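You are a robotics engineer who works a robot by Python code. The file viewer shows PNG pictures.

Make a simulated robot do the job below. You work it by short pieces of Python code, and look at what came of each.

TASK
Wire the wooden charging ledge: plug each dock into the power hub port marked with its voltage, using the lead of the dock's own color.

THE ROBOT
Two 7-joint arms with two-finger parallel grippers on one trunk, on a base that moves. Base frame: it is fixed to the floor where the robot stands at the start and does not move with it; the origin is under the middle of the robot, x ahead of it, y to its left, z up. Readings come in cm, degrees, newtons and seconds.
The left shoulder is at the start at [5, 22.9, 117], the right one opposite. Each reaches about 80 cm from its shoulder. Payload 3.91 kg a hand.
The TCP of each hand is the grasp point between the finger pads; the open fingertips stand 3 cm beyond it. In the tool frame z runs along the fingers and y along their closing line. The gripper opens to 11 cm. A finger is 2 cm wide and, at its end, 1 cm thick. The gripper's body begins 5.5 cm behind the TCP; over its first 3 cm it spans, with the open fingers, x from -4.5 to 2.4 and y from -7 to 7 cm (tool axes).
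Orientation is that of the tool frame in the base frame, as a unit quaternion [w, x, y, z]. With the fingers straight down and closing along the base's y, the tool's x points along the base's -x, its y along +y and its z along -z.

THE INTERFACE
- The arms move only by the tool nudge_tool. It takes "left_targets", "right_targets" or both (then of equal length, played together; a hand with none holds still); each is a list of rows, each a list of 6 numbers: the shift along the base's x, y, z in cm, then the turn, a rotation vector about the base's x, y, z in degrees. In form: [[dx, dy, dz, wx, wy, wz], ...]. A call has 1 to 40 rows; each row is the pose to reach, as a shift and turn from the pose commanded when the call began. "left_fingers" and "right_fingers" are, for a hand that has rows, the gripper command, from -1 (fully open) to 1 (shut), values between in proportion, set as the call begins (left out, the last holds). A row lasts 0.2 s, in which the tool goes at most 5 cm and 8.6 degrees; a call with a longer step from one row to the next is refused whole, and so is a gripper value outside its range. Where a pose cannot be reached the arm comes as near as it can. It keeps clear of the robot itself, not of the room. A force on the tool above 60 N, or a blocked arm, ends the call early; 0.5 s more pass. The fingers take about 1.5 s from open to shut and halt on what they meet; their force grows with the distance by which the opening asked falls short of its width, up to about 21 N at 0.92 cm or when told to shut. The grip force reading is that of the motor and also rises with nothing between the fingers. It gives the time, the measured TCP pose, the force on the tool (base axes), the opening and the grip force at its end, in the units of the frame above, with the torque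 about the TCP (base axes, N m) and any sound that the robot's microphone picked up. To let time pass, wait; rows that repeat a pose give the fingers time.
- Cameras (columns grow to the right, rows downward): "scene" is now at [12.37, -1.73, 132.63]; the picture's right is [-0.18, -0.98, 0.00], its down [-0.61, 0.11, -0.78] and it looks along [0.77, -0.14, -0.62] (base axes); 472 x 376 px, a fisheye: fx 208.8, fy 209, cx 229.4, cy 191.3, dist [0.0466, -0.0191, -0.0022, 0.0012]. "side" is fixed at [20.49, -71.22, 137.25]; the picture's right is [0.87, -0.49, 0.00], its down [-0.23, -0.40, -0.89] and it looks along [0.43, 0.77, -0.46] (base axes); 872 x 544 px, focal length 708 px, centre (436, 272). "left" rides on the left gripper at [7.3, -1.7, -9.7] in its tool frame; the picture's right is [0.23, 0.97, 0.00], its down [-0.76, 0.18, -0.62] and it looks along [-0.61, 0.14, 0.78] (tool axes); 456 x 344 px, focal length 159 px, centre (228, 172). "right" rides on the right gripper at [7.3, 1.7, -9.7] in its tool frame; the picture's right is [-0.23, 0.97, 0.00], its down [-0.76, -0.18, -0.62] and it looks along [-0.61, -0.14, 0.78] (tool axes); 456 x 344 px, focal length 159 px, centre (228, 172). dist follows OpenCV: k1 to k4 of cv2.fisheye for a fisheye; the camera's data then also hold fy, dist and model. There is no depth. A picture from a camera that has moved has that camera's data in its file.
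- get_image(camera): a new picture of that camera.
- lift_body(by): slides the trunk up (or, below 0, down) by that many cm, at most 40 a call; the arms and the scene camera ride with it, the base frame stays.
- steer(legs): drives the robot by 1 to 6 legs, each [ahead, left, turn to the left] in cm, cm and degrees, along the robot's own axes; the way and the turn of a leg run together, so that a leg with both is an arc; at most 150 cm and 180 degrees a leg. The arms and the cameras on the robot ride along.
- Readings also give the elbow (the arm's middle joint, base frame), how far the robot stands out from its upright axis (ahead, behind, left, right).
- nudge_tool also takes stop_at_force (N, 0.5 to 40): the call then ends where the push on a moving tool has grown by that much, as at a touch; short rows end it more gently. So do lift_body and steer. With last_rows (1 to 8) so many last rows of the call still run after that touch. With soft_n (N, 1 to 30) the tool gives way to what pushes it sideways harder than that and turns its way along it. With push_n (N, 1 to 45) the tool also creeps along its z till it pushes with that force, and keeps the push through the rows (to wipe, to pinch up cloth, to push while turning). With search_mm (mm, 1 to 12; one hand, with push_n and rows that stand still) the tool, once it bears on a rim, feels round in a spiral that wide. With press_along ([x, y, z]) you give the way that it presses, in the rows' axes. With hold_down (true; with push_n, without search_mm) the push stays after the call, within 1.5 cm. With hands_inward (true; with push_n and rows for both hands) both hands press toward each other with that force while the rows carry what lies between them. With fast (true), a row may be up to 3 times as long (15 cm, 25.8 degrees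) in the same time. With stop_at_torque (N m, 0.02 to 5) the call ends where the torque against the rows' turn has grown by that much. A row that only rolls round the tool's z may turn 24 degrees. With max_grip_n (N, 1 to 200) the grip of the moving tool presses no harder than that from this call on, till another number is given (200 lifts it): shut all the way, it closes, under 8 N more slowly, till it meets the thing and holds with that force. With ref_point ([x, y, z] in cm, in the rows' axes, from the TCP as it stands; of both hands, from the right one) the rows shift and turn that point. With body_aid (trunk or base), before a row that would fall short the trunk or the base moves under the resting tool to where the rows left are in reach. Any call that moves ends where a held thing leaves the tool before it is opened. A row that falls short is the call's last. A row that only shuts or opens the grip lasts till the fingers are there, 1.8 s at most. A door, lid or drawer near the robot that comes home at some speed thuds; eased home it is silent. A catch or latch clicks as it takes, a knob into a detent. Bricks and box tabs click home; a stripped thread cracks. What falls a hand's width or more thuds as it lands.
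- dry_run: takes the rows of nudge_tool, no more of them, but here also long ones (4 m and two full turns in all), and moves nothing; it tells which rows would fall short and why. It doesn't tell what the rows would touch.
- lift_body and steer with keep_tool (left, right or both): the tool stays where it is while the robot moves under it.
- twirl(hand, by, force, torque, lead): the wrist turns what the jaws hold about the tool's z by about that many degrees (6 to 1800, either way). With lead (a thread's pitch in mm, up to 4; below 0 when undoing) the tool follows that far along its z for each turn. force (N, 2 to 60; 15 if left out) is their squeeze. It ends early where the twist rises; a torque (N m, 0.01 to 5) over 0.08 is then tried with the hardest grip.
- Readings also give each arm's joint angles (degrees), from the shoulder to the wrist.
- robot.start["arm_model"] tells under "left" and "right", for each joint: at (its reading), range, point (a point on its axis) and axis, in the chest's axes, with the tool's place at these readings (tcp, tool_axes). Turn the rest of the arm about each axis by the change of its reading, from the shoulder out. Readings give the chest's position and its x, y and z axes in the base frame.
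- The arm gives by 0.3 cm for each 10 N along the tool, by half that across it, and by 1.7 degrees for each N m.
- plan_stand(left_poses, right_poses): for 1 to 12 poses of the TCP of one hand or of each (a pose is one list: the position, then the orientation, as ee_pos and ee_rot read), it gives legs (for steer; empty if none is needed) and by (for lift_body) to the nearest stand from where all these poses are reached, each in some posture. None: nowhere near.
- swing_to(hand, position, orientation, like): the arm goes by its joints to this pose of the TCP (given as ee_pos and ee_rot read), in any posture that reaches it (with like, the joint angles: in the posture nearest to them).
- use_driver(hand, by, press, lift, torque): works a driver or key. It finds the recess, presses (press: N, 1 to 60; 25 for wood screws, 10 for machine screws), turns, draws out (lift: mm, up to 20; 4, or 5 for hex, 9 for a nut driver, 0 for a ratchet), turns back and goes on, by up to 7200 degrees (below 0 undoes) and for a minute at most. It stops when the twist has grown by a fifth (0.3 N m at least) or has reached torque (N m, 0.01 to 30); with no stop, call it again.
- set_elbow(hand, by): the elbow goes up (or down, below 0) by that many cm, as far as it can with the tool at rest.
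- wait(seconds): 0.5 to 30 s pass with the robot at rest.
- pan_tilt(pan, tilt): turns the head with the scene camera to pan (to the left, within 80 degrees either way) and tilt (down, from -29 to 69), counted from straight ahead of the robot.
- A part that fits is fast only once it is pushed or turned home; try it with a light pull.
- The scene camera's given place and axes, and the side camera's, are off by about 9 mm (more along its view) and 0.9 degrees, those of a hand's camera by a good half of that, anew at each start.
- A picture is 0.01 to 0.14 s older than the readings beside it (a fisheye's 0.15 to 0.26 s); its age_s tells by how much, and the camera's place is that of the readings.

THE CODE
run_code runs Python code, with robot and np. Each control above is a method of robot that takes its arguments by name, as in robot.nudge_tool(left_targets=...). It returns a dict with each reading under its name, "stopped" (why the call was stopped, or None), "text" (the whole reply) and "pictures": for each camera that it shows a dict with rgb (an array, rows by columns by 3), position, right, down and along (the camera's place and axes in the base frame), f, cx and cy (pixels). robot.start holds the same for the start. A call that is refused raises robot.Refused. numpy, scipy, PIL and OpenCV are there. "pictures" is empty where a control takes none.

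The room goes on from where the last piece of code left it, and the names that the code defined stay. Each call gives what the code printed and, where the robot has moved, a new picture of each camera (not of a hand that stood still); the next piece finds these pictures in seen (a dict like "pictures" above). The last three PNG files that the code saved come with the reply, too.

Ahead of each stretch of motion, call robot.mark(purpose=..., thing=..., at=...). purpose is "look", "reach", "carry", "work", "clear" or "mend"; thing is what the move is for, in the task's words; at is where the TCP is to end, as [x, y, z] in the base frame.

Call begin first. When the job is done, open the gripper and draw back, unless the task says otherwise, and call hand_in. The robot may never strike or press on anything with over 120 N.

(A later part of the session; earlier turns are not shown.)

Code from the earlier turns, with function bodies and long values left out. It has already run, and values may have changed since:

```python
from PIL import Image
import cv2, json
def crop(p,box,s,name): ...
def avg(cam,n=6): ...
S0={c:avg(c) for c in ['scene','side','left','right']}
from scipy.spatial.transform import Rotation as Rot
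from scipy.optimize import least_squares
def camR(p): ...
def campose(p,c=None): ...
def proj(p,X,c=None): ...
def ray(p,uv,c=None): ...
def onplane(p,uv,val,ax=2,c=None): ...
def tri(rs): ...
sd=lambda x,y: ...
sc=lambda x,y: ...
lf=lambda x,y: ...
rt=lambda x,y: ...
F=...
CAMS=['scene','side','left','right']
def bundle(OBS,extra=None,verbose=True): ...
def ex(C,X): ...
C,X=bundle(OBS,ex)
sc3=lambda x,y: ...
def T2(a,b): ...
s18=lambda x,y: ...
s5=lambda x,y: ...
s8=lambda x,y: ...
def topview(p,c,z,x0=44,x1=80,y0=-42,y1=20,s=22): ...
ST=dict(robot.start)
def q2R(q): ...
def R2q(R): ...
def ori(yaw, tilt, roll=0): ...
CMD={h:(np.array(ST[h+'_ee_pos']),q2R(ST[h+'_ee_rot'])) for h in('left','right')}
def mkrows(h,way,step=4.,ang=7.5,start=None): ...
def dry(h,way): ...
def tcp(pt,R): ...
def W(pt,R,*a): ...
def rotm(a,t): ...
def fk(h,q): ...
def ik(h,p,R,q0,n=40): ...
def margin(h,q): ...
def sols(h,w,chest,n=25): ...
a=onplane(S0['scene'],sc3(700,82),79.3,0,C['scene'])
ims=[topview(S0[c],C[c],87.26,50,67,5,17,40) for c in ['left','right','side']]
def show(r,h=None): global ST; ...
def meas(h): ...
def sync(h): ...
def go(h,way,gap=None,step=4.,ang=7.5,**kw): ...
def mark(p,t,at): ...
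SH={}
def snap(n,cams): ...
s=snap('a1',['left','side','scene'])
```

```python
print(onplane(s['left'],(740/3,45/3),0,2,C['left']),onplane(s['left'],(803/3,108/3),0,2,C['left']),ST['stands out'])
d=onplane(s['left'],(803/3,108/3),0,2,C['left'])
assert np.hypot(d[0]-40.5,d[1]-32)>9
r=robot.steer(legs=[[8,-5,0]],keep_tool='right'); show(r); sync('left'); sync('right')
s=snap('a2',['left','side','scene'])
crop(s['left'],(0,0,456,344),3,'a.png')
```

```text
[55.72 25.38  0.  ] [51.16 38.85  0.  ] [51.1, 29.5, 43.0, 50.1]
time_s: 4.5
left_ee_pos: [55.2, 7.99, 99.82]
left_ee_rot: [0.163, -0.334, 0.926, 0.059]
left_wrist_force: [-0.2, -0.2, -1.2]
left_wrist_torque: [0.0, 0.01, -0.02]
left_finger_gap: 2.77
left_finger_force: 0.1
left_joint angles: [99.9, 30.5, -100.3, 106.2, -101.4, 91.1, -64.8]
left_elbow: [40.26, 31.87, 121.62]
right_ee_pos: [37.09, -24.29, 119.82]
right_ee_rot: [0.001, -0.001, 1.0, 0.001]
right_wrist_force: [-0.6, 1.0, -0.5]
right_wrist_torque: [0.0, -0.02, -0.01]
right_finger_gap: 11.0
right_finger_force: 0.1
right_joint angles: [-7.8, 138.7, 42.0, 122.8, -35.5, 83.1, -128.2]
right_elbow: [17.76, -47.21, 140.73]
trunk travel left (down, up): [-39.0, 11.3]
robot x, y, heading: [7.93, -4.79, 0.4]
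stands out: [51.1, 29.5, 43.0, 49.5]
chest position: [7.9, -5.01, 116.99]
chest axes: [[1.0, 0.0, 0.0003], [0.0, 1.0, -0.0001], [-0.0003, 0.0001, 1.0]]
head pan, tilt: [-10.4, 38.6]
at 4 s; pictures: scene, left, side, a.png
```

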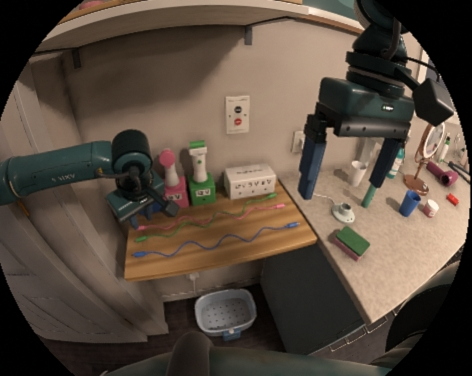

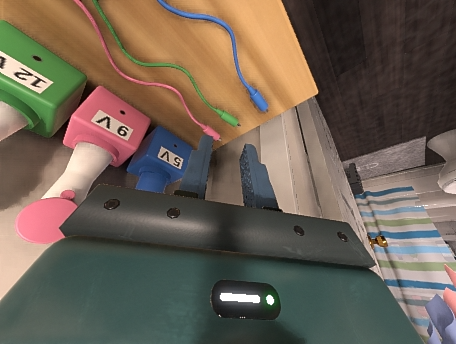

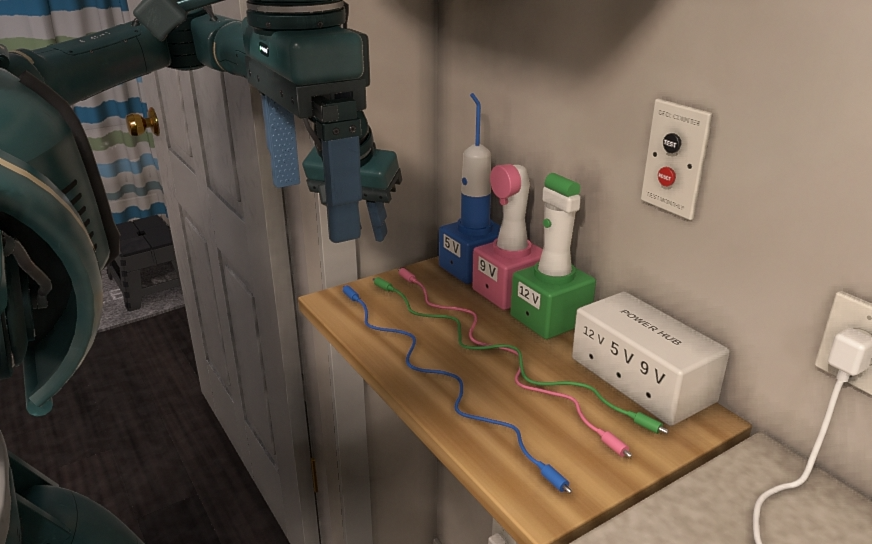

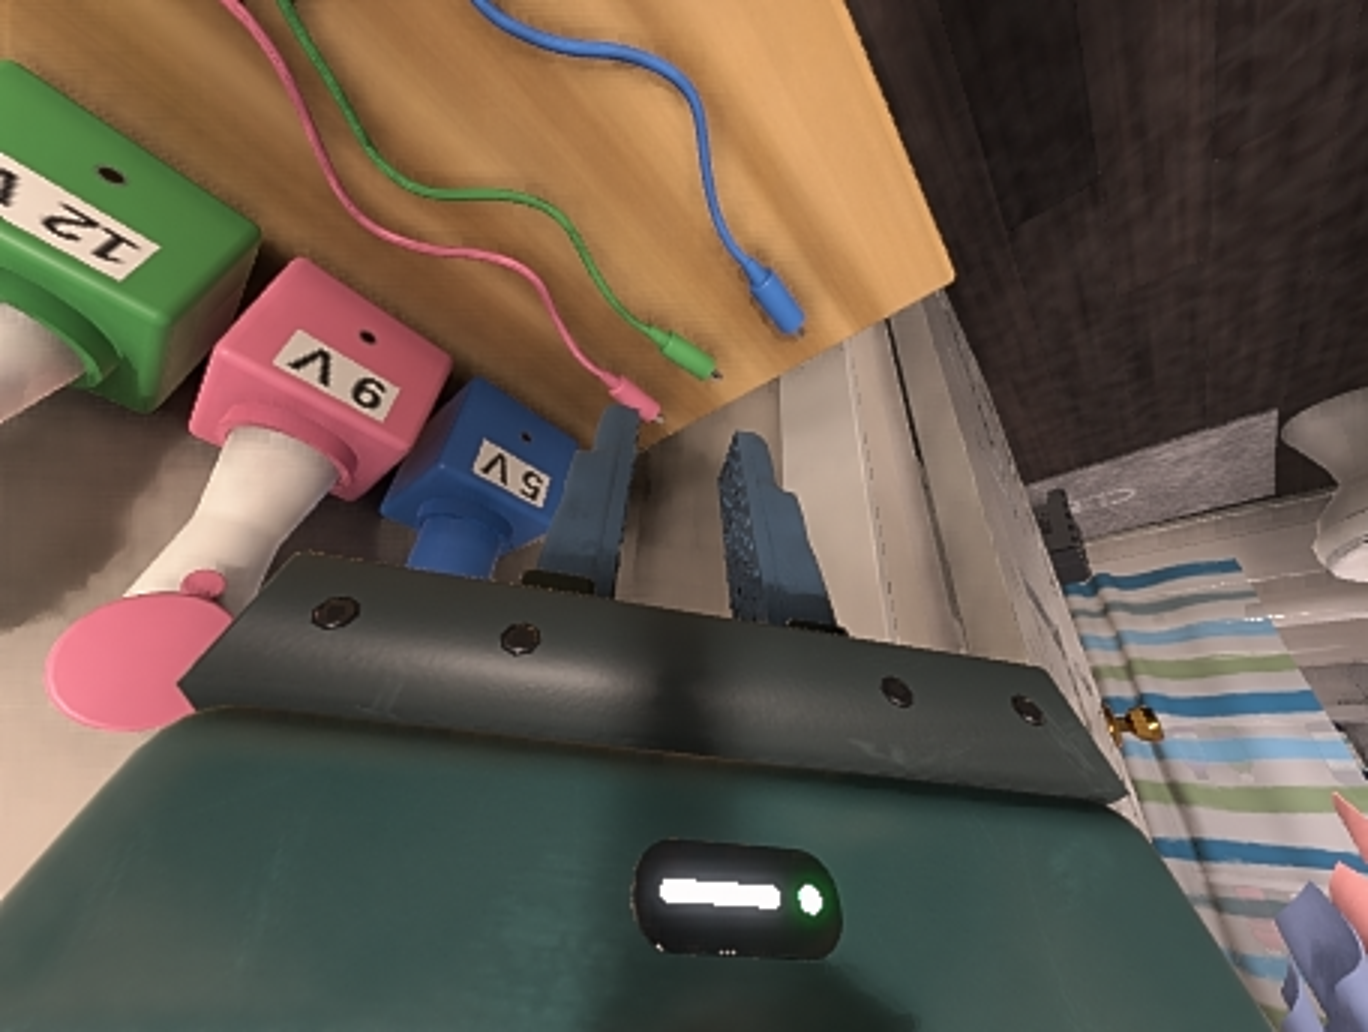

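```python
S0['pose']={h:(np.array(robot.start[h+'_ee_pos']),q2R(robot.start[h+'_ee_rot'])) for h in('left','right')}
SH['0']=S0
for n in['0','a1','a2']:
    p,R=SH[n]['pose']['left']; c=SH[n]['left']; print(n,R.inv().apply(c['position']-p),(R.inv().apply(c['along'])*100),R.inv().apply(c['right'])*100)
def blob(p,uv,r=5):
    g=p['rgb'].astype(float).max(2)
    u,v=int(uv[0]),int(uv[1]); w=cv2.GaussianBlur(g,(0,0),.8)[v-2:v+3,u-2:u+3]; j,i=np.unravel_index(w.argmin(),w.shape); u+=i-2; v+=j-2
    w=g[v-r:v+r+1,u-r:u+r+1]; bg=np.median(w); m=np.clip((bg-w)/(bg-w.min())-.25,0,.5)
    yy,xx=np.mgrid[v-r:v+r+1,u-r:u+r+1]; return np.array([(m*xx).sum(),(m*yy).sum()])/m.sum()+.5
OB=[]
def add(n,cam,name,uv,s=0.6,auto=False,r=4):
    uv=np.array(uv,float)
    if auto:
        b=blob(SH[n][cam],uv,r); 
        if np.linalg.norm(b-uv)>1.5: print('moved',n,cam,name,b-uv)
        uv=b; s=0.2
    OB.append((name,cam,n,uv,s))
PORTS=['dB','dP','dG','h12','h5','h9']
for k,o in F.items():
    if k in('hubBL','gBR'): continue
    for c,uv in o: add('0',c,k,uv,0.7,k in PORTS,4 if c=='side' else 2)
for k,uv in dict(dP=(199,340),dB=(382,437),bL=(583,310),gL=(518,359),pL=(484,401),cFL=(744,290)).items(): add('a1','left',k,np.array(uv)/3,.6 if k!='cFL' else 2,k in PORTS)
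for k,uv in dict(dG=(111,175),dP=(367,337),dB=(526,437),bL=(778,303),gL=(689,355),cFL=(953,280)).items(): add('a2','left',k,np.array(uv)/3,.6 if k!='cFL' else 2,k in PORTS,6 if k=='dG' else 4)
for k in['dG','h12','h5','h9']: add('a2','scene',k,proj(SH['a2']['scene'],X[k],C['scene']),auto=True,r=2)
for n,a,b in[('0',(743,298),(799,291)),('a1',(740,45),(803,108))]:
    add(n,'left','jamb',np.array(a)/3,1.);add(n,'left','door',np.array(b)/3,1.)
from scipy.sparse import lil_matrix
def bundle(extra=None,verbose=True,sp=.06,sr=.1):
    names=sorted({o[0] for o in OB}); names=[n for n in names if sum(o[0]==n for o in OB)>1]
    O=[o for o in OB if o[0] in names]; views=sorted({(o[2],o[1]) for o in O if o[1]!='side'})
    X0=[tri([ray(SH[o[2]][o[1]],o[3]) for o in O if o[0]==n])[0] for n in names]; k0=24+3*len(names)
    def unpack(x):
        return {c:x[6*i:6*i+6] for i,c in enumerate(CAMS)},{n:x[24+3*i:27+3*i] for i,n in enumerate(names)},{v:x[k0+6*i:k0+6*i+6] for i,v in enumerate(views)}
    groups={}
    for o in O: groups.setdefault((o[2],o[1]),[]).append(o)
    def res(x):
        C,X,V=unpack(x); r=[]
        for (n,c),os in groups.items():
            r.append(((proj(SH[n][c],[X[o[0]] for o in os],C[c]+V.get((n,c),0))-[o[3] for o in os])/np.array([[o[4]] for o in os])).ravel())
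        for c in CAMS:
            k=1 if c in('scene','side') else .55
            r.append(C[c]/(k*np.array([.45,.45,.7,.52,.52,.52])))
        for v in views: r.append(V[v]/np.array([sp]*3+[sr]*3))
        if extra: r.append(extra(C,X))
        return np.concatenate(r)
    s=least_squares(res,np.r_[np.zeros(24),np.ravel(X0),np.zeros(6*len(views))],max_nfev=12)
    C,X,V=unpack(s.x); cov=np.linalg.inv(s.jac.T@s.jac); sC,sX,_=unpack(np.sqrt(np.diag(cov)))
    if verbose:
        print('chi2',2*s.cost,'dof',len(s.fun)-len(s.x))
        for c in CAMS: print(c,C[c],sC[c])
        for n in names: print(n,X[n],sX[n],np.round([np.linalg.norm(proj(SH[o[2]][o[1]],X[n],C[o[1]]+V.get((o[2],o[1]),0))-o[3]) for o in O if o[0]==n],1))
        if verbose>1:
            for v in views: print(v,V[v])
    return C,X,V
C,X,V=bundle(ex,2)
def overlay(p,box,sc_,pts=(),lines=(),c=None,name='a.png',flip=False):
    im=Image.fromarray(p['rgb']).crop(box); im=np.array(im.resize((int(im.width*sc_),int(im.height*sc_)),Image.BICUBIC))
    f=lambda P:tuple(int(round(v)) for v in (proj(p,P,c)-box[:2])*sc_)
    for P in pts: cv2.drawMarker(im,f(P),(255,255,0),0,9,1)
    for L in lines:
        for a,b in zip(L[:-1],L[1:]): cv2.line(im,f(a),f(b),(255,255,0),1)
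    if name: Image.fromarray(im).save(name)
    return im
def fingers(pose,gap):
    p,R=pose; L=[]
    for sg in(1,-1):
        y=sg*gap/2; L.append(p+R.apply([[1,y,-3],[1,y,3],[-1,y,3],[-1,y,-3]])); L.append(p+R.apply([[1,y,3],[1,y+sg,3],[1,y+sg,1]]))
    return L
overlay(s['left'],(160,80,300,220),8,[X[k] for k in['gL','bL','pL','dB']],fingers(s['pose']['left'],2.77),C['left'])
overlay(S0['left'],(80,110,350,230),5,[],fingers(S0['pose']['left'],11),C['left'],'b.png')
overlay(s['side'],(250,130,420,260),7,[],fingers(s['pose']['left'],2.77)+fingers(s['pose']['right'],11),C['side'],'c.png');
```

```text
0 [ 7.28 -1.73 -9.8 ] [-60.69  14.01  78.24] [22.43 97.46 -0.06]
a1 [ 7.22 -1.56 -9.72] [-60.61  13.95  78.31] [22.66 97.39  0.18]
a2 [ 7.41 -1.62 -9.88] [-60.63  14.14  78.26] [22.88 97.35  0.14]
moved 0 scene dP [ 3.32 -2.49]
chi2 389.7822966362508 dof 102
scene [-0.62  0.05  0.09 -0.53  0.25  0.04] [0.34 0.34 0.25 0.29 0.29 0.18]
side [ 0.21  0.47 -0.3   0.03  0.49  0.01] [0.35 0.34 0.42 0.19 0.2  0.23]
left [-0.02  0.08 -0.57 -0.02  0.12 -0.09] [0.18 0.19 0.2  0.17 0.18 0.17]
right [ 0.17  0.01  0.1  -0.09  0.1  -0.09] [0.21 0.2  0.23 0.21 0.22 0.18]
bL [54.   12.09 86.83] [0.18 0.2  0.28] [0.4 1.3 0.3 0.4 0.2 0.6]
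bR [ 56.57 -32.16  86.87] [0.23 0.23 0.28] [0.  0.4 0.7 0.6]
cFL [47.54 16.16 85.57] [0.19 0.24 0.31] [0.5 1.4 0.5 0.6 0.6 0.7]
cFR [ 50.63 -37.66  86.07] [0.38 0.42 0.58] [0.2 0.4 0.5]
dB [70.12 10.38 88.49] [0.23 0.2  0.27] [0.2 1.2 0.2 0.3 0.1]
dG [71.18 -7.55 88.5 ] [0.22 0.19 0.27] [0.1 0.8 0.1 0.  0.2 0.5]
dP [70.68  1.36 88.52] [0.22 0.19 0.27] [0.3 3.2 0.2 0.3 0.5]
door [51.03 39.66 -3.14] [1.37 2.96 9.88] [0.5 0.3]
gL [59.18 12.1  86.84] [0.21 0.21 0.28] [0.1 1.1 0.5 0.7 0.2 0.3]
gR [ 70.75 -30.4   86.8 ] [0.29 0.25 0.29] [0.3 0.7 0.1]
h12 [ 71.96 -19.47  88.46] [0.24 0.21 0.27] [0.1 0.  0.2 0.2]
h5 [ 72.23 -23.94  88.44] [0.25 0.21 0.27] [0.1 0.4 0.1 0.3]
h9 [ 72.5  -28.43  88.45] [0.26 0.22 0.27] [0.  0.3 0.1 0.3]
jamb [55.75 25.83 -2.9 ] [ 1.98  2.14 11.61] [0.1 0.1]
pL [63.57 12.91 86.9 ] [0.24 0.22 0.28] [0.6 1.3 0.5 0.8 0.6]
pR [ 65.14 -31.31  86.87] [0.26 0.24 0.28] [0.1 1.  0.8 0.5]
('0', 'left') [ 0.   -0.01  0.02  0.01  0.04  0.  ]
('0', 'right') [ 0.01  0.    0.   -0.01  0.01 -0.01]
('0', 'scene') [-0.03  0.01 -0.03 -0.04 -0.05 -0.04]
('a1', 'left') [ 0.02  0.02 -0.06  0.03 -0.05 -0.05]
('a2', 'left') [-0.02 -0.01  0.03 -0.04  0.02  0.04]
('a2', 'scene') [ 0.02 -0.01  0.03  0.02  0.06  0.04]
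at 4 s; pictures: a.png, b.png, c.png
```

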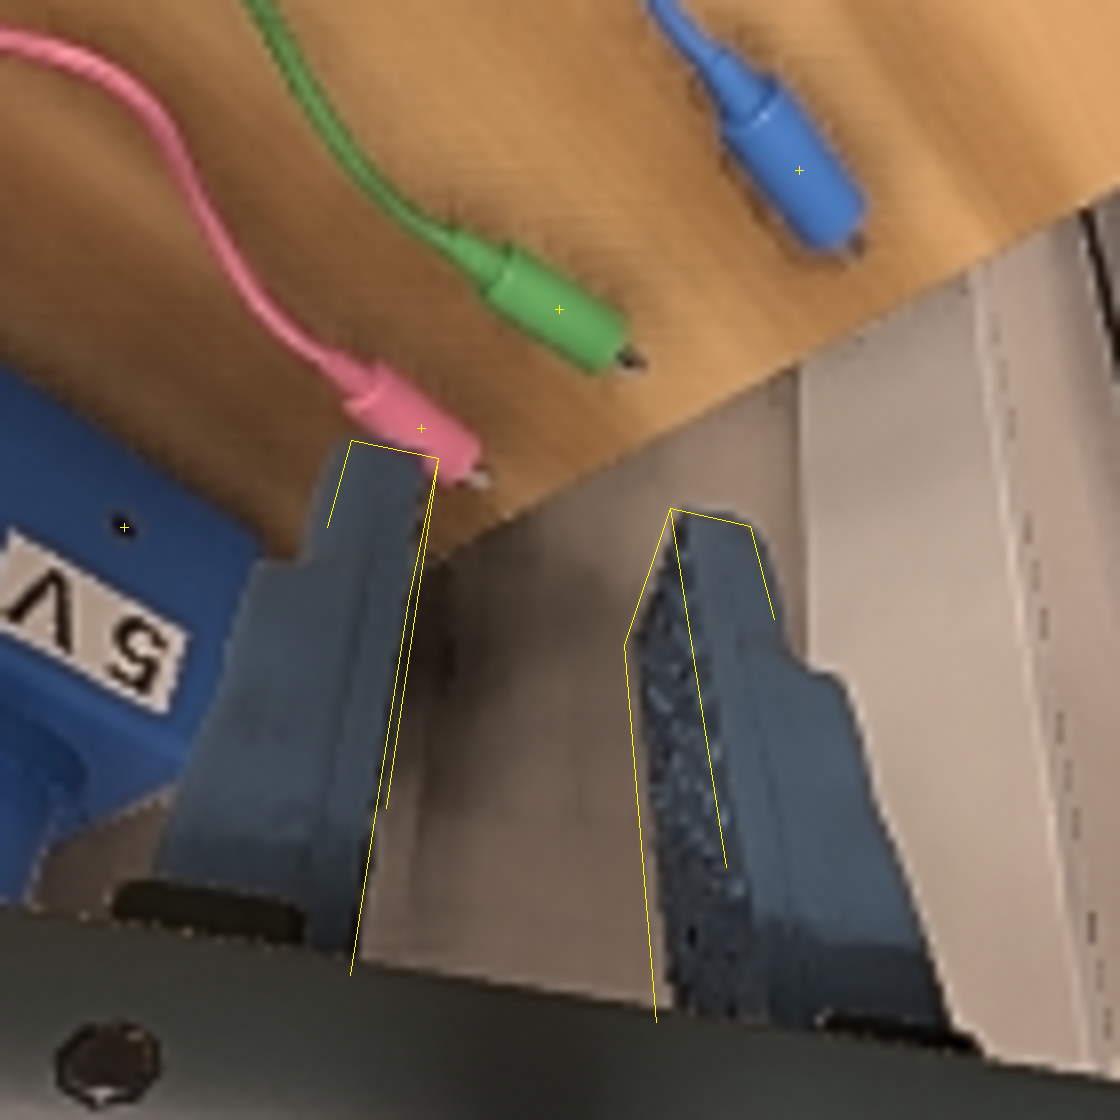

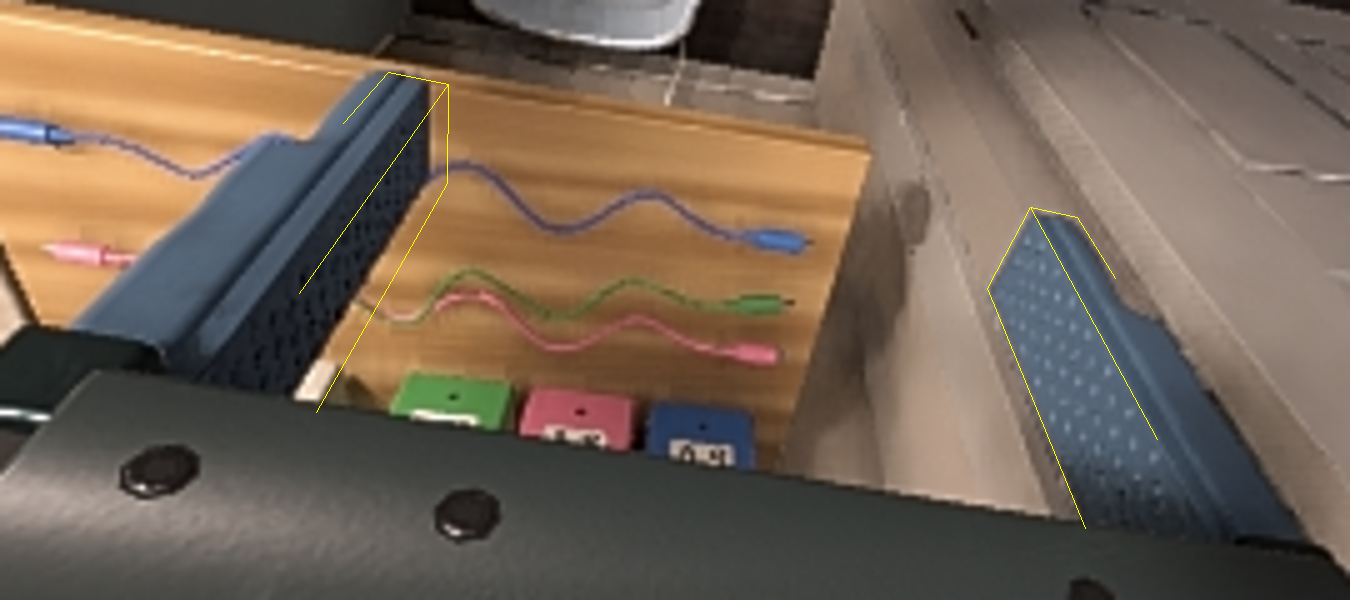

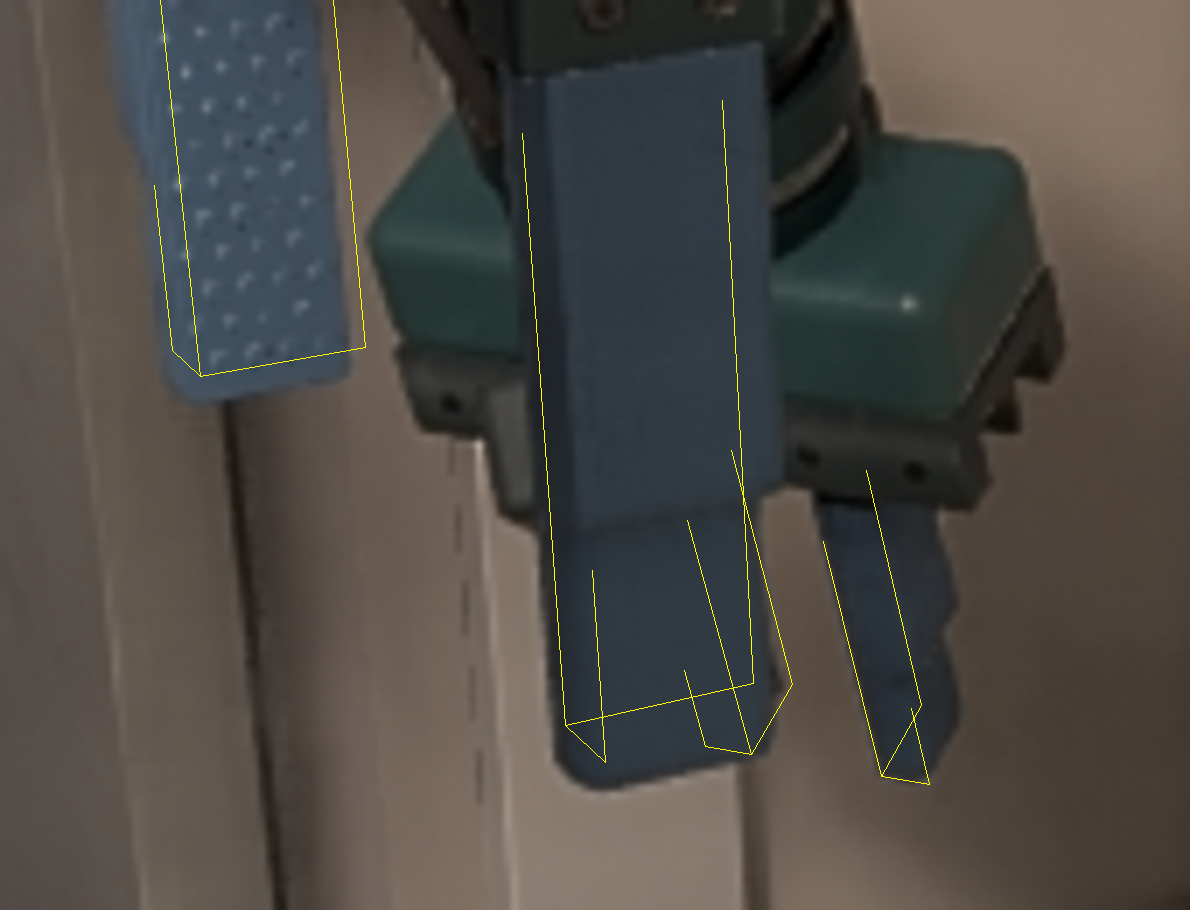

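```python
OB[:]=[o for o in OB if not(o[0]=='dP' and o[1]=='scene')]
NOM={'left':dict(position=np.array([7.31,-1.68,-9.72]),right=np.array([.2264,.974,0]),down=np.array([-.7623,.1772,-.6224]),along=np.array([-.6062,.1409,.7827]),f=159.1,cx=228.,cy=172.),
     'right':dict(position=np.array([7.31,1.68,-9.72]),right=np.array([-.2264,.974,0]),down=np.array([-.7623,-.1772,-.6224]),along=np.array([-.6062,-.1409,.7827]),f=159.1,cx=228.,cy=172.)}
FING={'left':[((1,-5.5,3),(80+430/5,110+82/5)),((-1,-5.5,3),(80+430/5,110+186/5)),((1,5.5,3),(80+1029/5,110+208/5)),((-1,5.5,3),(80+988/5,110+290/5)),
 ((1,-1.385,3),(160+432/8,80+452/8)),((1,1.385,3),(160+678/8,80+505/8)),((-1,1.385,3),(160+634/8,80+645/8))],'right':[]}
def ex2(C,X):
    r=[ex(C,X)]
    for h in FING:
        for P_,uv in FING[h]: r.append((proj(NOM[h],P_,C[h])-uv)/.8)
    r.append(np.array([X['jamb'][2],X['door'][2]])/1.5)
    return np.concatenate(r)
C,X,V=bundle(ex2,2)
def tcpcam(h,p):
    R=camR(p)@camR(NOM[h]).T; return p['position']-R@NOM[h]['position'],Rot.from_matrix(R)
for n in['0','a1','a2']: print(tcpcam('left',SH[n]['left'])[0],SH[n]['pose']['left'][0])
I=(np.zeros(3),Rot.identity())
overlay(dict(NOM['left'],rgb=S0['left']['rgb']),(80,110,350,230),5,[],fingers(I,11),C['left'],'b.png')
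overlay(dict(NOM['right'],rgb=S0['right']['rgb']),(100,110,370,230),5,[],fingers(I,11),C['right'],'c.png')
ims=[topview(SH[n]['left'],C['left']+V[n,'left'],X['gL'][2],51,66,5,17,50) for n in ['a1','a2']]
Image.fromarray(np.hstack(ims)).save('a.png')
```

```text
chi2 36.68907787174115 dof 116
scene [-0.27  0.18  0.32 -0.43 -0.03  0.37] [0.34 0.33 0.23 0.28 0.28 0.18]
side [ 0.36  0.33 -0.21 -0.09  0.42  0.17] [0.34 0.33 0.4  0.18 0.19 0.22]
left [ 0.04  0.08 -0.24  0.02  0.14 -0.05] [0.06 0.05 0.08 0.16 0.17 0.15]
right [ 0.2  -0.01  0.14 -0.05  0.1  -0.05] [0.2  0.19 0.2  0.2  0.2  0.17]
bL [54.1  12.28 86.67] [0.12 0.13 0.18] [0.4 0.2 0.4 0.3 0.1 0.4]
bR [ 56.68 -32.04  86.68] [0.18 0.17 0.18] [0.  0.1 0.2 0.2]
cFL [47.6  16.2  85.55] [0.14 0.19 0.23] [0.2 0.7 0.3 0.3 1.2 0.8]
cFR [ 50.96 -37.81  85.44] [0.33 0.41 0.52] [0.4 0.3 0.2]
dB [70.31 10.6  88.22] [0.17 0.12 0.15] [0.1 0.  0.1 0.  0.1]
dG [71.37 -7.38 88.24] [0.17 0.11 0.15] [0.1 0.2 0.2 0.2 0.  0. ]
dP [70.84  1.63 88.23] [0.17 0.1  0.15] [0.  0.1 0.1 0. ]
door [50.66 38.93 -0.07] [0.52 0.67 1.48] [0.5 0.3]
gL [59.28 12.28 86.67] [0.15 0.14 0.18] [0.3 0.1 0.6 0.6 0.1 0.1]
gR [ 70.8  -30.36  86.63] [0.24 0.19 0.19] [0.2 0.5 0.1]
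h12 [ 71.99 -19.46  88.33] [0.19 0.14 0.16] [0.1 0.3 0.1 0.2]
h5 [ 72.26 -23.93  88.32] [0.2  0.15 0.16] [0.1 0.2 0.1 0.3]
h9 [ 72.53 -28.41  88.33] [0.21 0.16 0.16] [0.  0.1 0.  0.2]
jamb [55.3  25.52 -0.04] [0.53 0.54 1.49] [0.2 0.1]
pL [63.69 13.08 86.72] [0.19 0.15 0.18] [0.5 0.3 0.5 0.8 0.2]
pR [ 65.25 -31.21  86.67] [0.21 0.17 0.19] [0.1 0.7 0.4 0.2]
('0', 'left') [ 0.03  0.   -0.01 -0.01  0.07 -0.03]
('0', 'right') [ 0.01 -0.    0.   -0.01  0.01 -0.01]
('0', 'scene') [-0.01  0.    0.   -0.01 -0.02  0.02]
('a1', 'left') [-0.02 -0.   -0.03  0.03 -0.03 -0.03]
('a2', 'left') [-0.   -0.01 -0.    0.   -0.02  0.03]
('a2', 'scene') [ 0.01  0.    0.   -0.01  0.02 -0.  ]
[ 34.89   4.84 118.91] [ 34.86   4.9  118.83]
[47.3  12.98 99.79] [47.3  12.85 99.77]
[55.05  7.94 99.93] [55.2   7.99 99.82]
at 4 s; pictures: b.png, c.png, a.png
```

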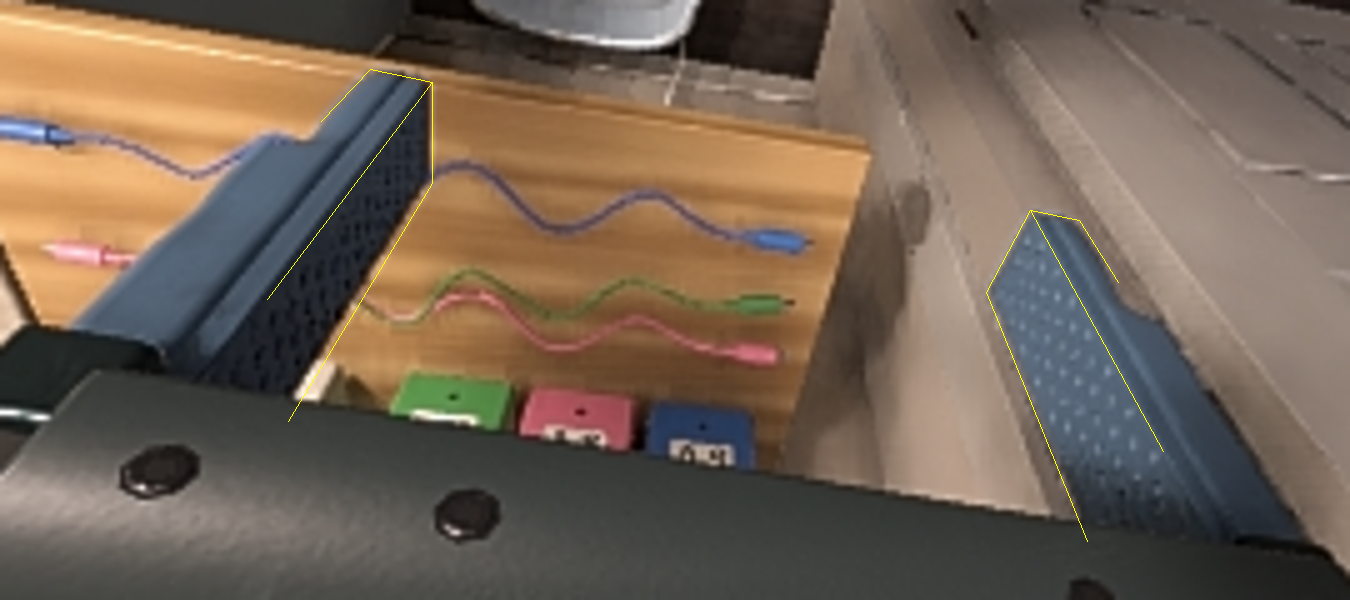

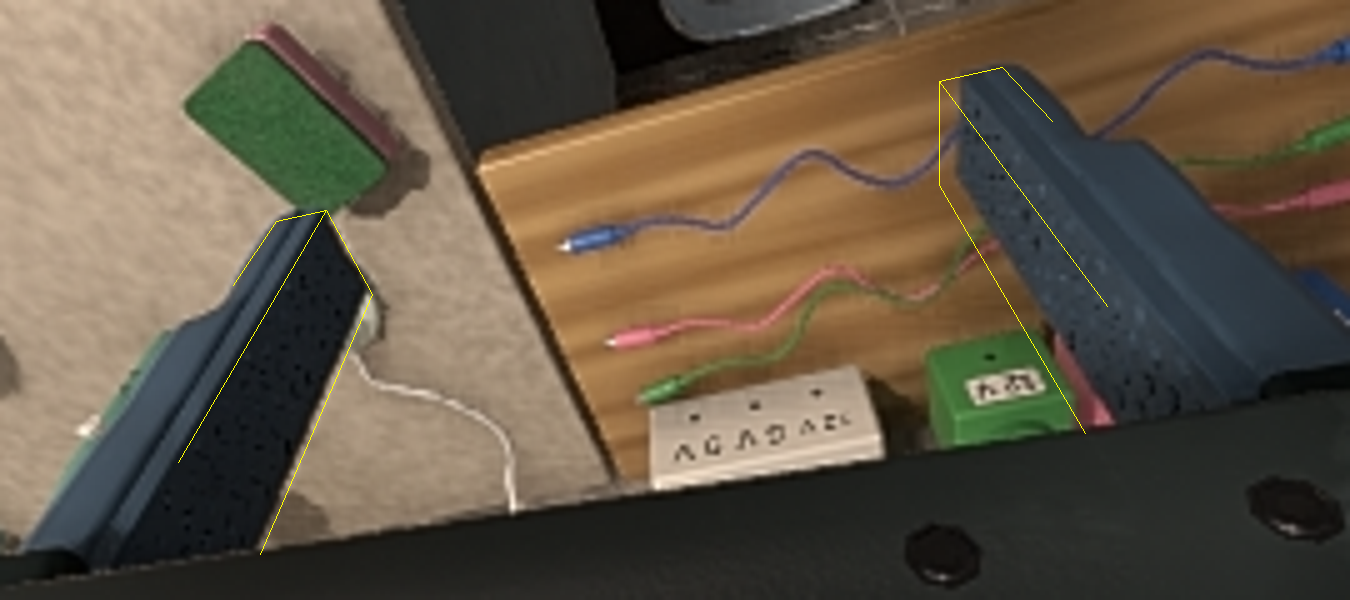

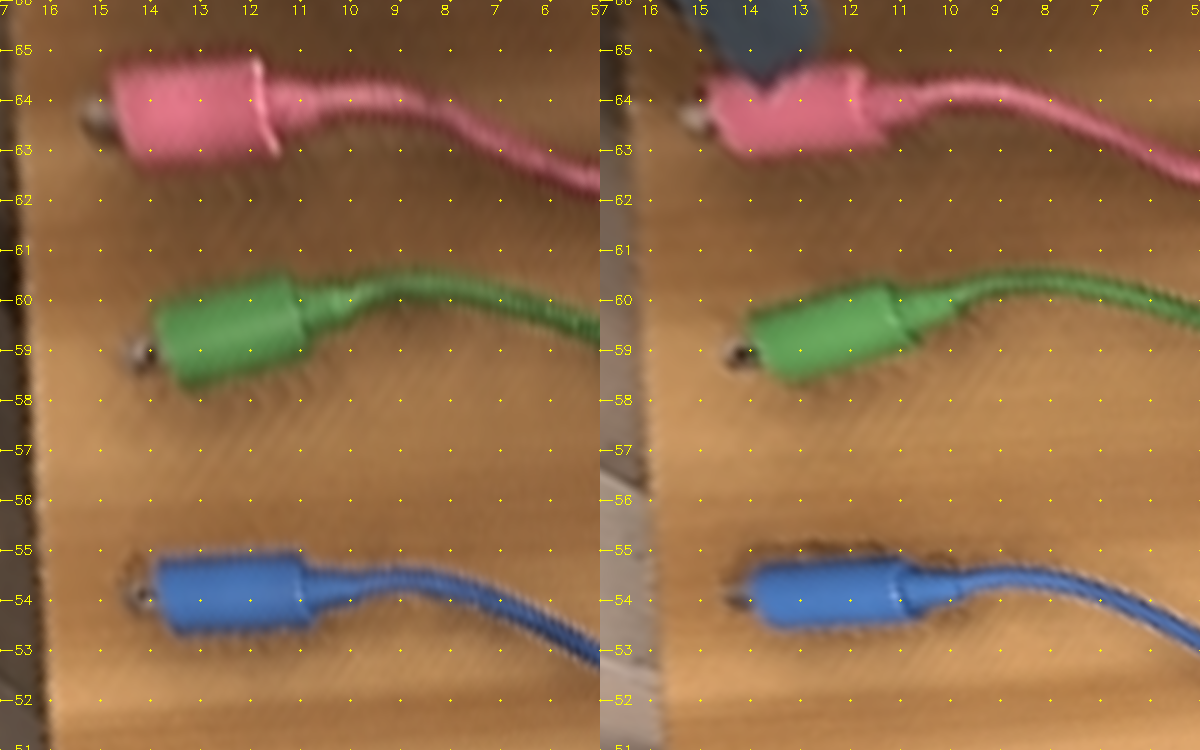

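```python
FING['right']=[((1,5.5,3),(100+961/5,110+80/5)),((-1,5.5,3),(100+956/5,110+180/5)),((1,-5.5,3),(100+327/5,110+209/5)),((-1,-5.5,3),(100+373/5,110+293/5))]
C,X,V=bundle(ex2,0)
print(C,{k:X[k] for k in PORTS+['gL']})
G=np.array([0,0,2.75])
CMD['left']=tcpcam('left',SH['a2']['left'])
R1=ori(106.5,20)
mark('reach','green lead, plug for the dock',tcp([59.35,12.3,86.7],R1))
r=go('left',[W([59.35,12.3,89.2],R1)],ang=7)
s=snap('g1',['left','side'])
print(tcpcam('left',s['left'])[0]-CMD['left'][0])
def plugmodel(cen,ax):
    ax=np.array(ax,float); ax/=np.linalg.norm(ax); u=np.cross(ax,[0,0,1.]); u/=np.linalg.norm(u); v=np.cross(u,ax); th=np.linspace(0,2*np.pi,25)[:,None]
    ring=lambda s_,r_:cen+ax*s_+r_*(np.cos(th)*u+np.sin(th)*v)
    return [ring(-1.4,.62),ring(1.4,.62),ring(2.3,.2)]
def az(y): return np.array([np.cos(np.radians(y)),np.sin(np.radians(y)),0])
overlay(s['left'],(100,60,340,220),6,[X['dB']],plugmodel(np.array([59.35,12.3,86.67]),az(106.5)),C['left']);
```

```text
{'scene': array([-0.25,  0.18,  0.42, -0.45, -0.07,  0.37]), 'side': array([ 0.36,  0.38, -0.09, -0.07,  0.43,  0.15]), 'left': array([ 0.03,  0.07, -0.21,  0.02,  0.16, -0.04]), 'right': array([-0.05, -0.03,  0.45, -0.07,  0.37, -0.06])} {'dB': array([70.31, 10.61, 88.2 ]), 'dP': array([70.84,  1.64, 88.2 ]), 'dG': array([71.38, -7.37, 88.21]), 'h12': array([ 72.  , -19.43,  88.3 ]), 'h5': array([ 72.27, -23.89,  88.28]), 'h9': array([ 72.54, -28.37,  88.29]), 'gL': array([59.3 , 12.29, 86.64])}
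time_s: 7.0
left_ee_pos: [59.69, 11.4, 91.73]
left_ee_rot: [-0.101, 0.789, -0.591, -0.137]
left_wrist_force: [-0.6, -0.7, 0.2]
left_wrist_torque: [0.01, -0.01, 0.0]
left_finger_gap: 2.77
left_finger_force: 0.1
left_joint angles: [88.2, 21.8, -101.0, 75.2, -95.3, 96.9, -20.0]
left_elbow: [42.29, 27.5, 115.32]
left joints allow a turn about the tool's z of: [150.0, -190.0]
robot x, y, heading: [7.94, -4.8, 0.4]
chest position: [7.94, -5.02, 116.99]
err [ 0.07  0.   -0.05] [-0.43  0.02 -0.14]
[ 0.16  0.07 -0.01]
at 7 s; pictures: scene, left, side, a.png
```

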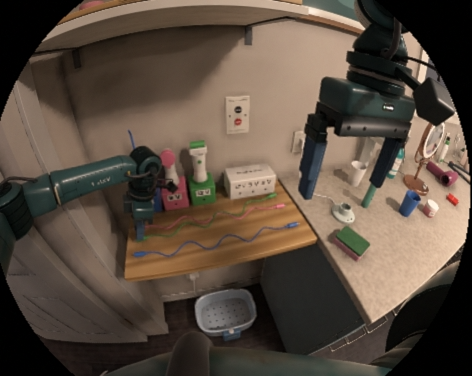

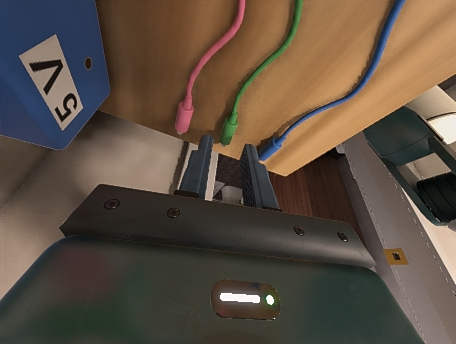

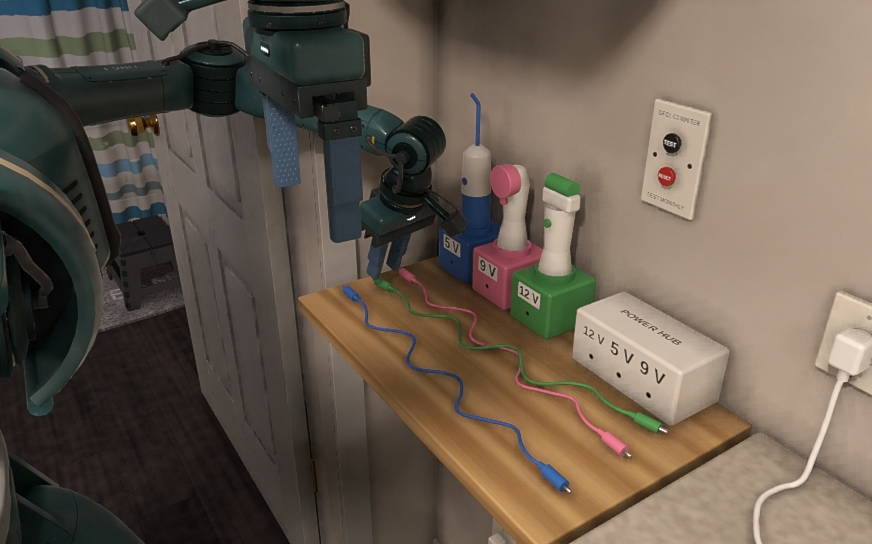

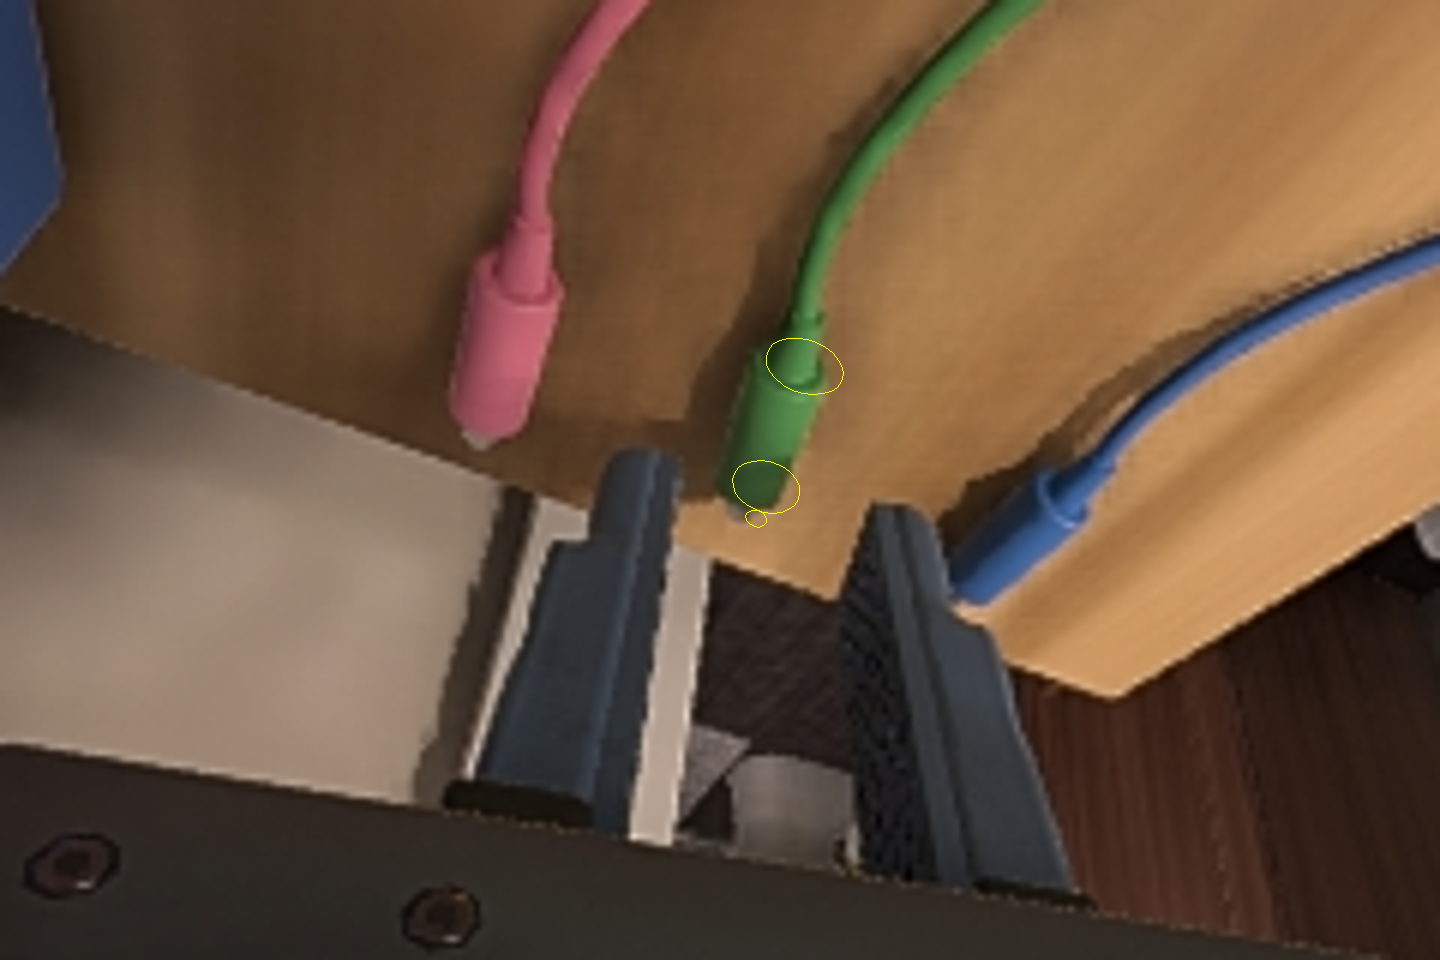

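```python
b6=lambda x,y:(100+x/6,60+y/6)
add('g1','left','gL',b6(768,431),.6);add('g1','left','pL',b6(503,350),.6);add('g1','left','bL',b6(1018,540),.6);add('g1','left','cFL',b6(1115,700),2)
add('g1','left','dB',(88,64),auto=True,r=9)
C,X,V=bundle(ex2,2)
overlay(s['left'],(60,30,130,100),12,[X['dB']],[],C['left']+V['g1','left']);print(OB[-1])
```

```text
chi2 57.89663722216713 dof 134
scene [-0.24  0.22  0.36 -0.4  -0.15  0.38] [0.33 0.33 0.19 0.27 0.27 0.17]
side [ 0.33  0.56 -0.09  0.06  0.42  0.02] [0.33 0.31 0.3  0.17 0.18 0.2 ]
left [ 0.02  0.04 -0.26 -0.12  0.26 -0.04] [0.05 0.04 0.07 0.13 0.15 0.14]
right [-0.06 -0.04  0.46 -0.11  0.45 -0.07] [0.06 0.06 0.08 0.17 0.15 0.15]
bL [54.15 12.38 86.56] [0.07 0.08 0.1 ] [0.5 0.3 0.3 0.3 0.4 0.2 0.6]
bR [ 56.78 -31.94  86.58] [0.15 0.13 0.13] [0.1 0.  0.3 0.3]
cFL [47.6  16.23 85.56] [0.1  0.15 0.17] [0.2 0.7 0.  0.5 1.4 1.  2. ]
cFR [ 51.05 -37.69  85.4 ] [0.3  0.35 0.48] [0.4 0.4 0.4]
dB [70.33 10.74 88.23] [0.09 0.09 0.1 ] [0.2 0.1 0.2 0.1 0.1 0.1]
dG [71.41 -7.27 88.24] [0.1  0.08 0.1 ] [0.1 0.2 0.2 0.3 0.  0. ]
dP [70.88  1.74 88.23] [0.09 0.08 0.1 ] [0.  0.1 0.1 0.1]
door [50.68 39.25 -0.04] [0.48 0.65 1.48] [0.5 0.3]
gL [59.45 12.49 86.51] [0.07 0.09 0.1 ] [0.5 0.2 0.7 0.6 0.2 0.4 0.5]
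gR [ 70.94 -30.2   86.53] [0.19 0.14 0.14] [0.1 0.3 0.1]
h12 [ 72.05 -19.34  88.31] [0.13 0.09 0.12] [0.1 0.3 0.1 0.2]
h5 [ 72.33 -23.81  88.29] [0.14 0.09 0.12] [0.1 0.2 0.1 0.3]
h9 [ 72.6  -28.29  88.3 ] [0.15 0.1  0.12] [0.  0.1 0.1 0.2]
jamb [55.35 25.84 -0.02] [0.5  0.51 1.49] [0.2 0.1]
pL [63.88 13.26 86.58] [0.08 0.1  0.11] [0.9 0.4 0.6 1.  0.3 0.4]
pR [ 65.35 -31.08  86.58] [0.17 0.13 0.13] [0.1 0.7 0.5 0.3]
('0', 'left') [ 0.03 -0.01  0.    0.03  0.09 -0.03]
('0', 'right') [ 0.03  0.   -0.01 -0.01  0.07  0.  ]
('0', 'scene') [-0.01  0.    0.   -0.01 -0.02  0.01]
('a1', 'left') [ 0.    0.02 -0.02 -0.   -0.   -0.05]
('a2', 'left') [ 0.    0.02  0.03 -0.04  0.02 -0.  ]
('a2', 'scene') [ 0.01  0.    0.   -0.    0.02 -0.  ]
('g1', 'left') [ 0.03 -0.05 -0.05  0.02 -0.02  0.07]
('dB', 'left', 'g1', array([88.22, 63.51]), 0.2)
at 7 s; pictures: a.png
```

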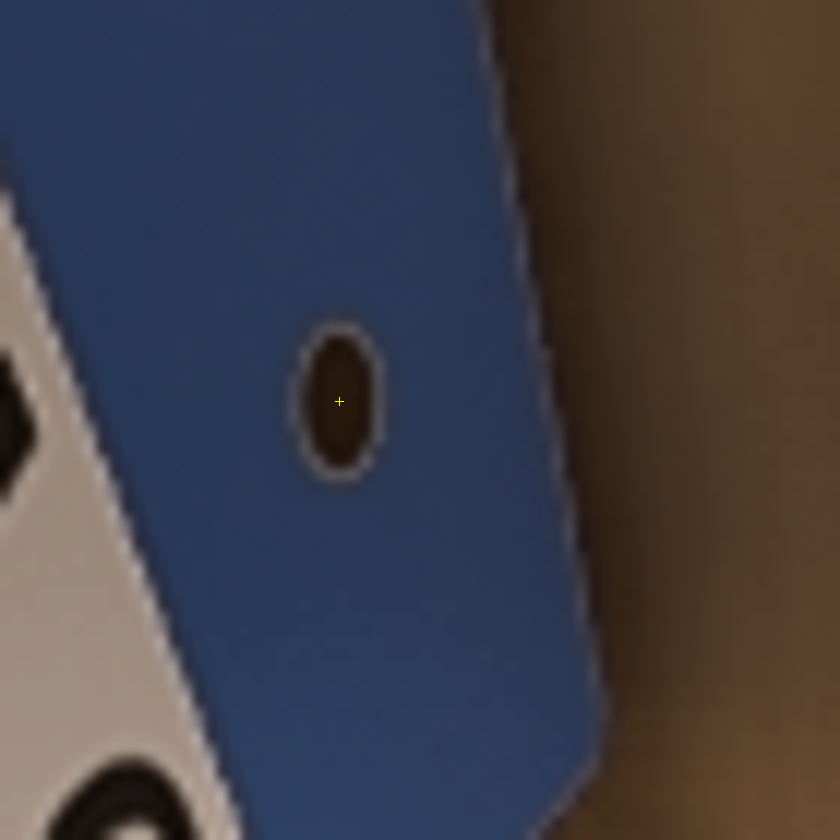

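```python
r=go('left',[W([59.33,12.36,87.0],R1,.5),W([59.33,12.36,86.5],R1,.12)],stop_at_force=3)
s=snap('g2',['left'])
print(tcpcam('left',s['left'])[0],tcpcam('left',s['left'])[0]+R1.apply(G))
overlay(s['left'],(160,90,300,210),8,[],plugmodel(X['gL'],az(106.5)),C['left']);
```

```text
time_s: 9.2
left_ee_pos: [59.81, 11.48, 89.1]
left_ee_rot: [-0.102, 0.788, -0.591, -0.137]
left_wrist_force: [-0.5, -0.7, 2.9]
left_wrist_torque: [-0.01, 0.03, -0.02]
left_finger_gap: 2.77
left_finger_force: 0.1
left_joint angles: [85.8, 21.3, -102.0, 73.9, -97.0, 94.4, -20.2]
left_elbow: [42.37, 27.63, 114.36]
left joints allow a turn about the tool's z of: [150.0, -190.0]
robot x, y, heading: [7.94, -4.8, 0.4]
chest position: [7.93, -5.02, 117.0]
err [0.21 0.02 0.02] [-0.33 -0.03 -0.23]
[59.73 11.59 89.16] [59.46 12.49 86.58]
at 9 s; pictures: scene, left, side, a.png
```

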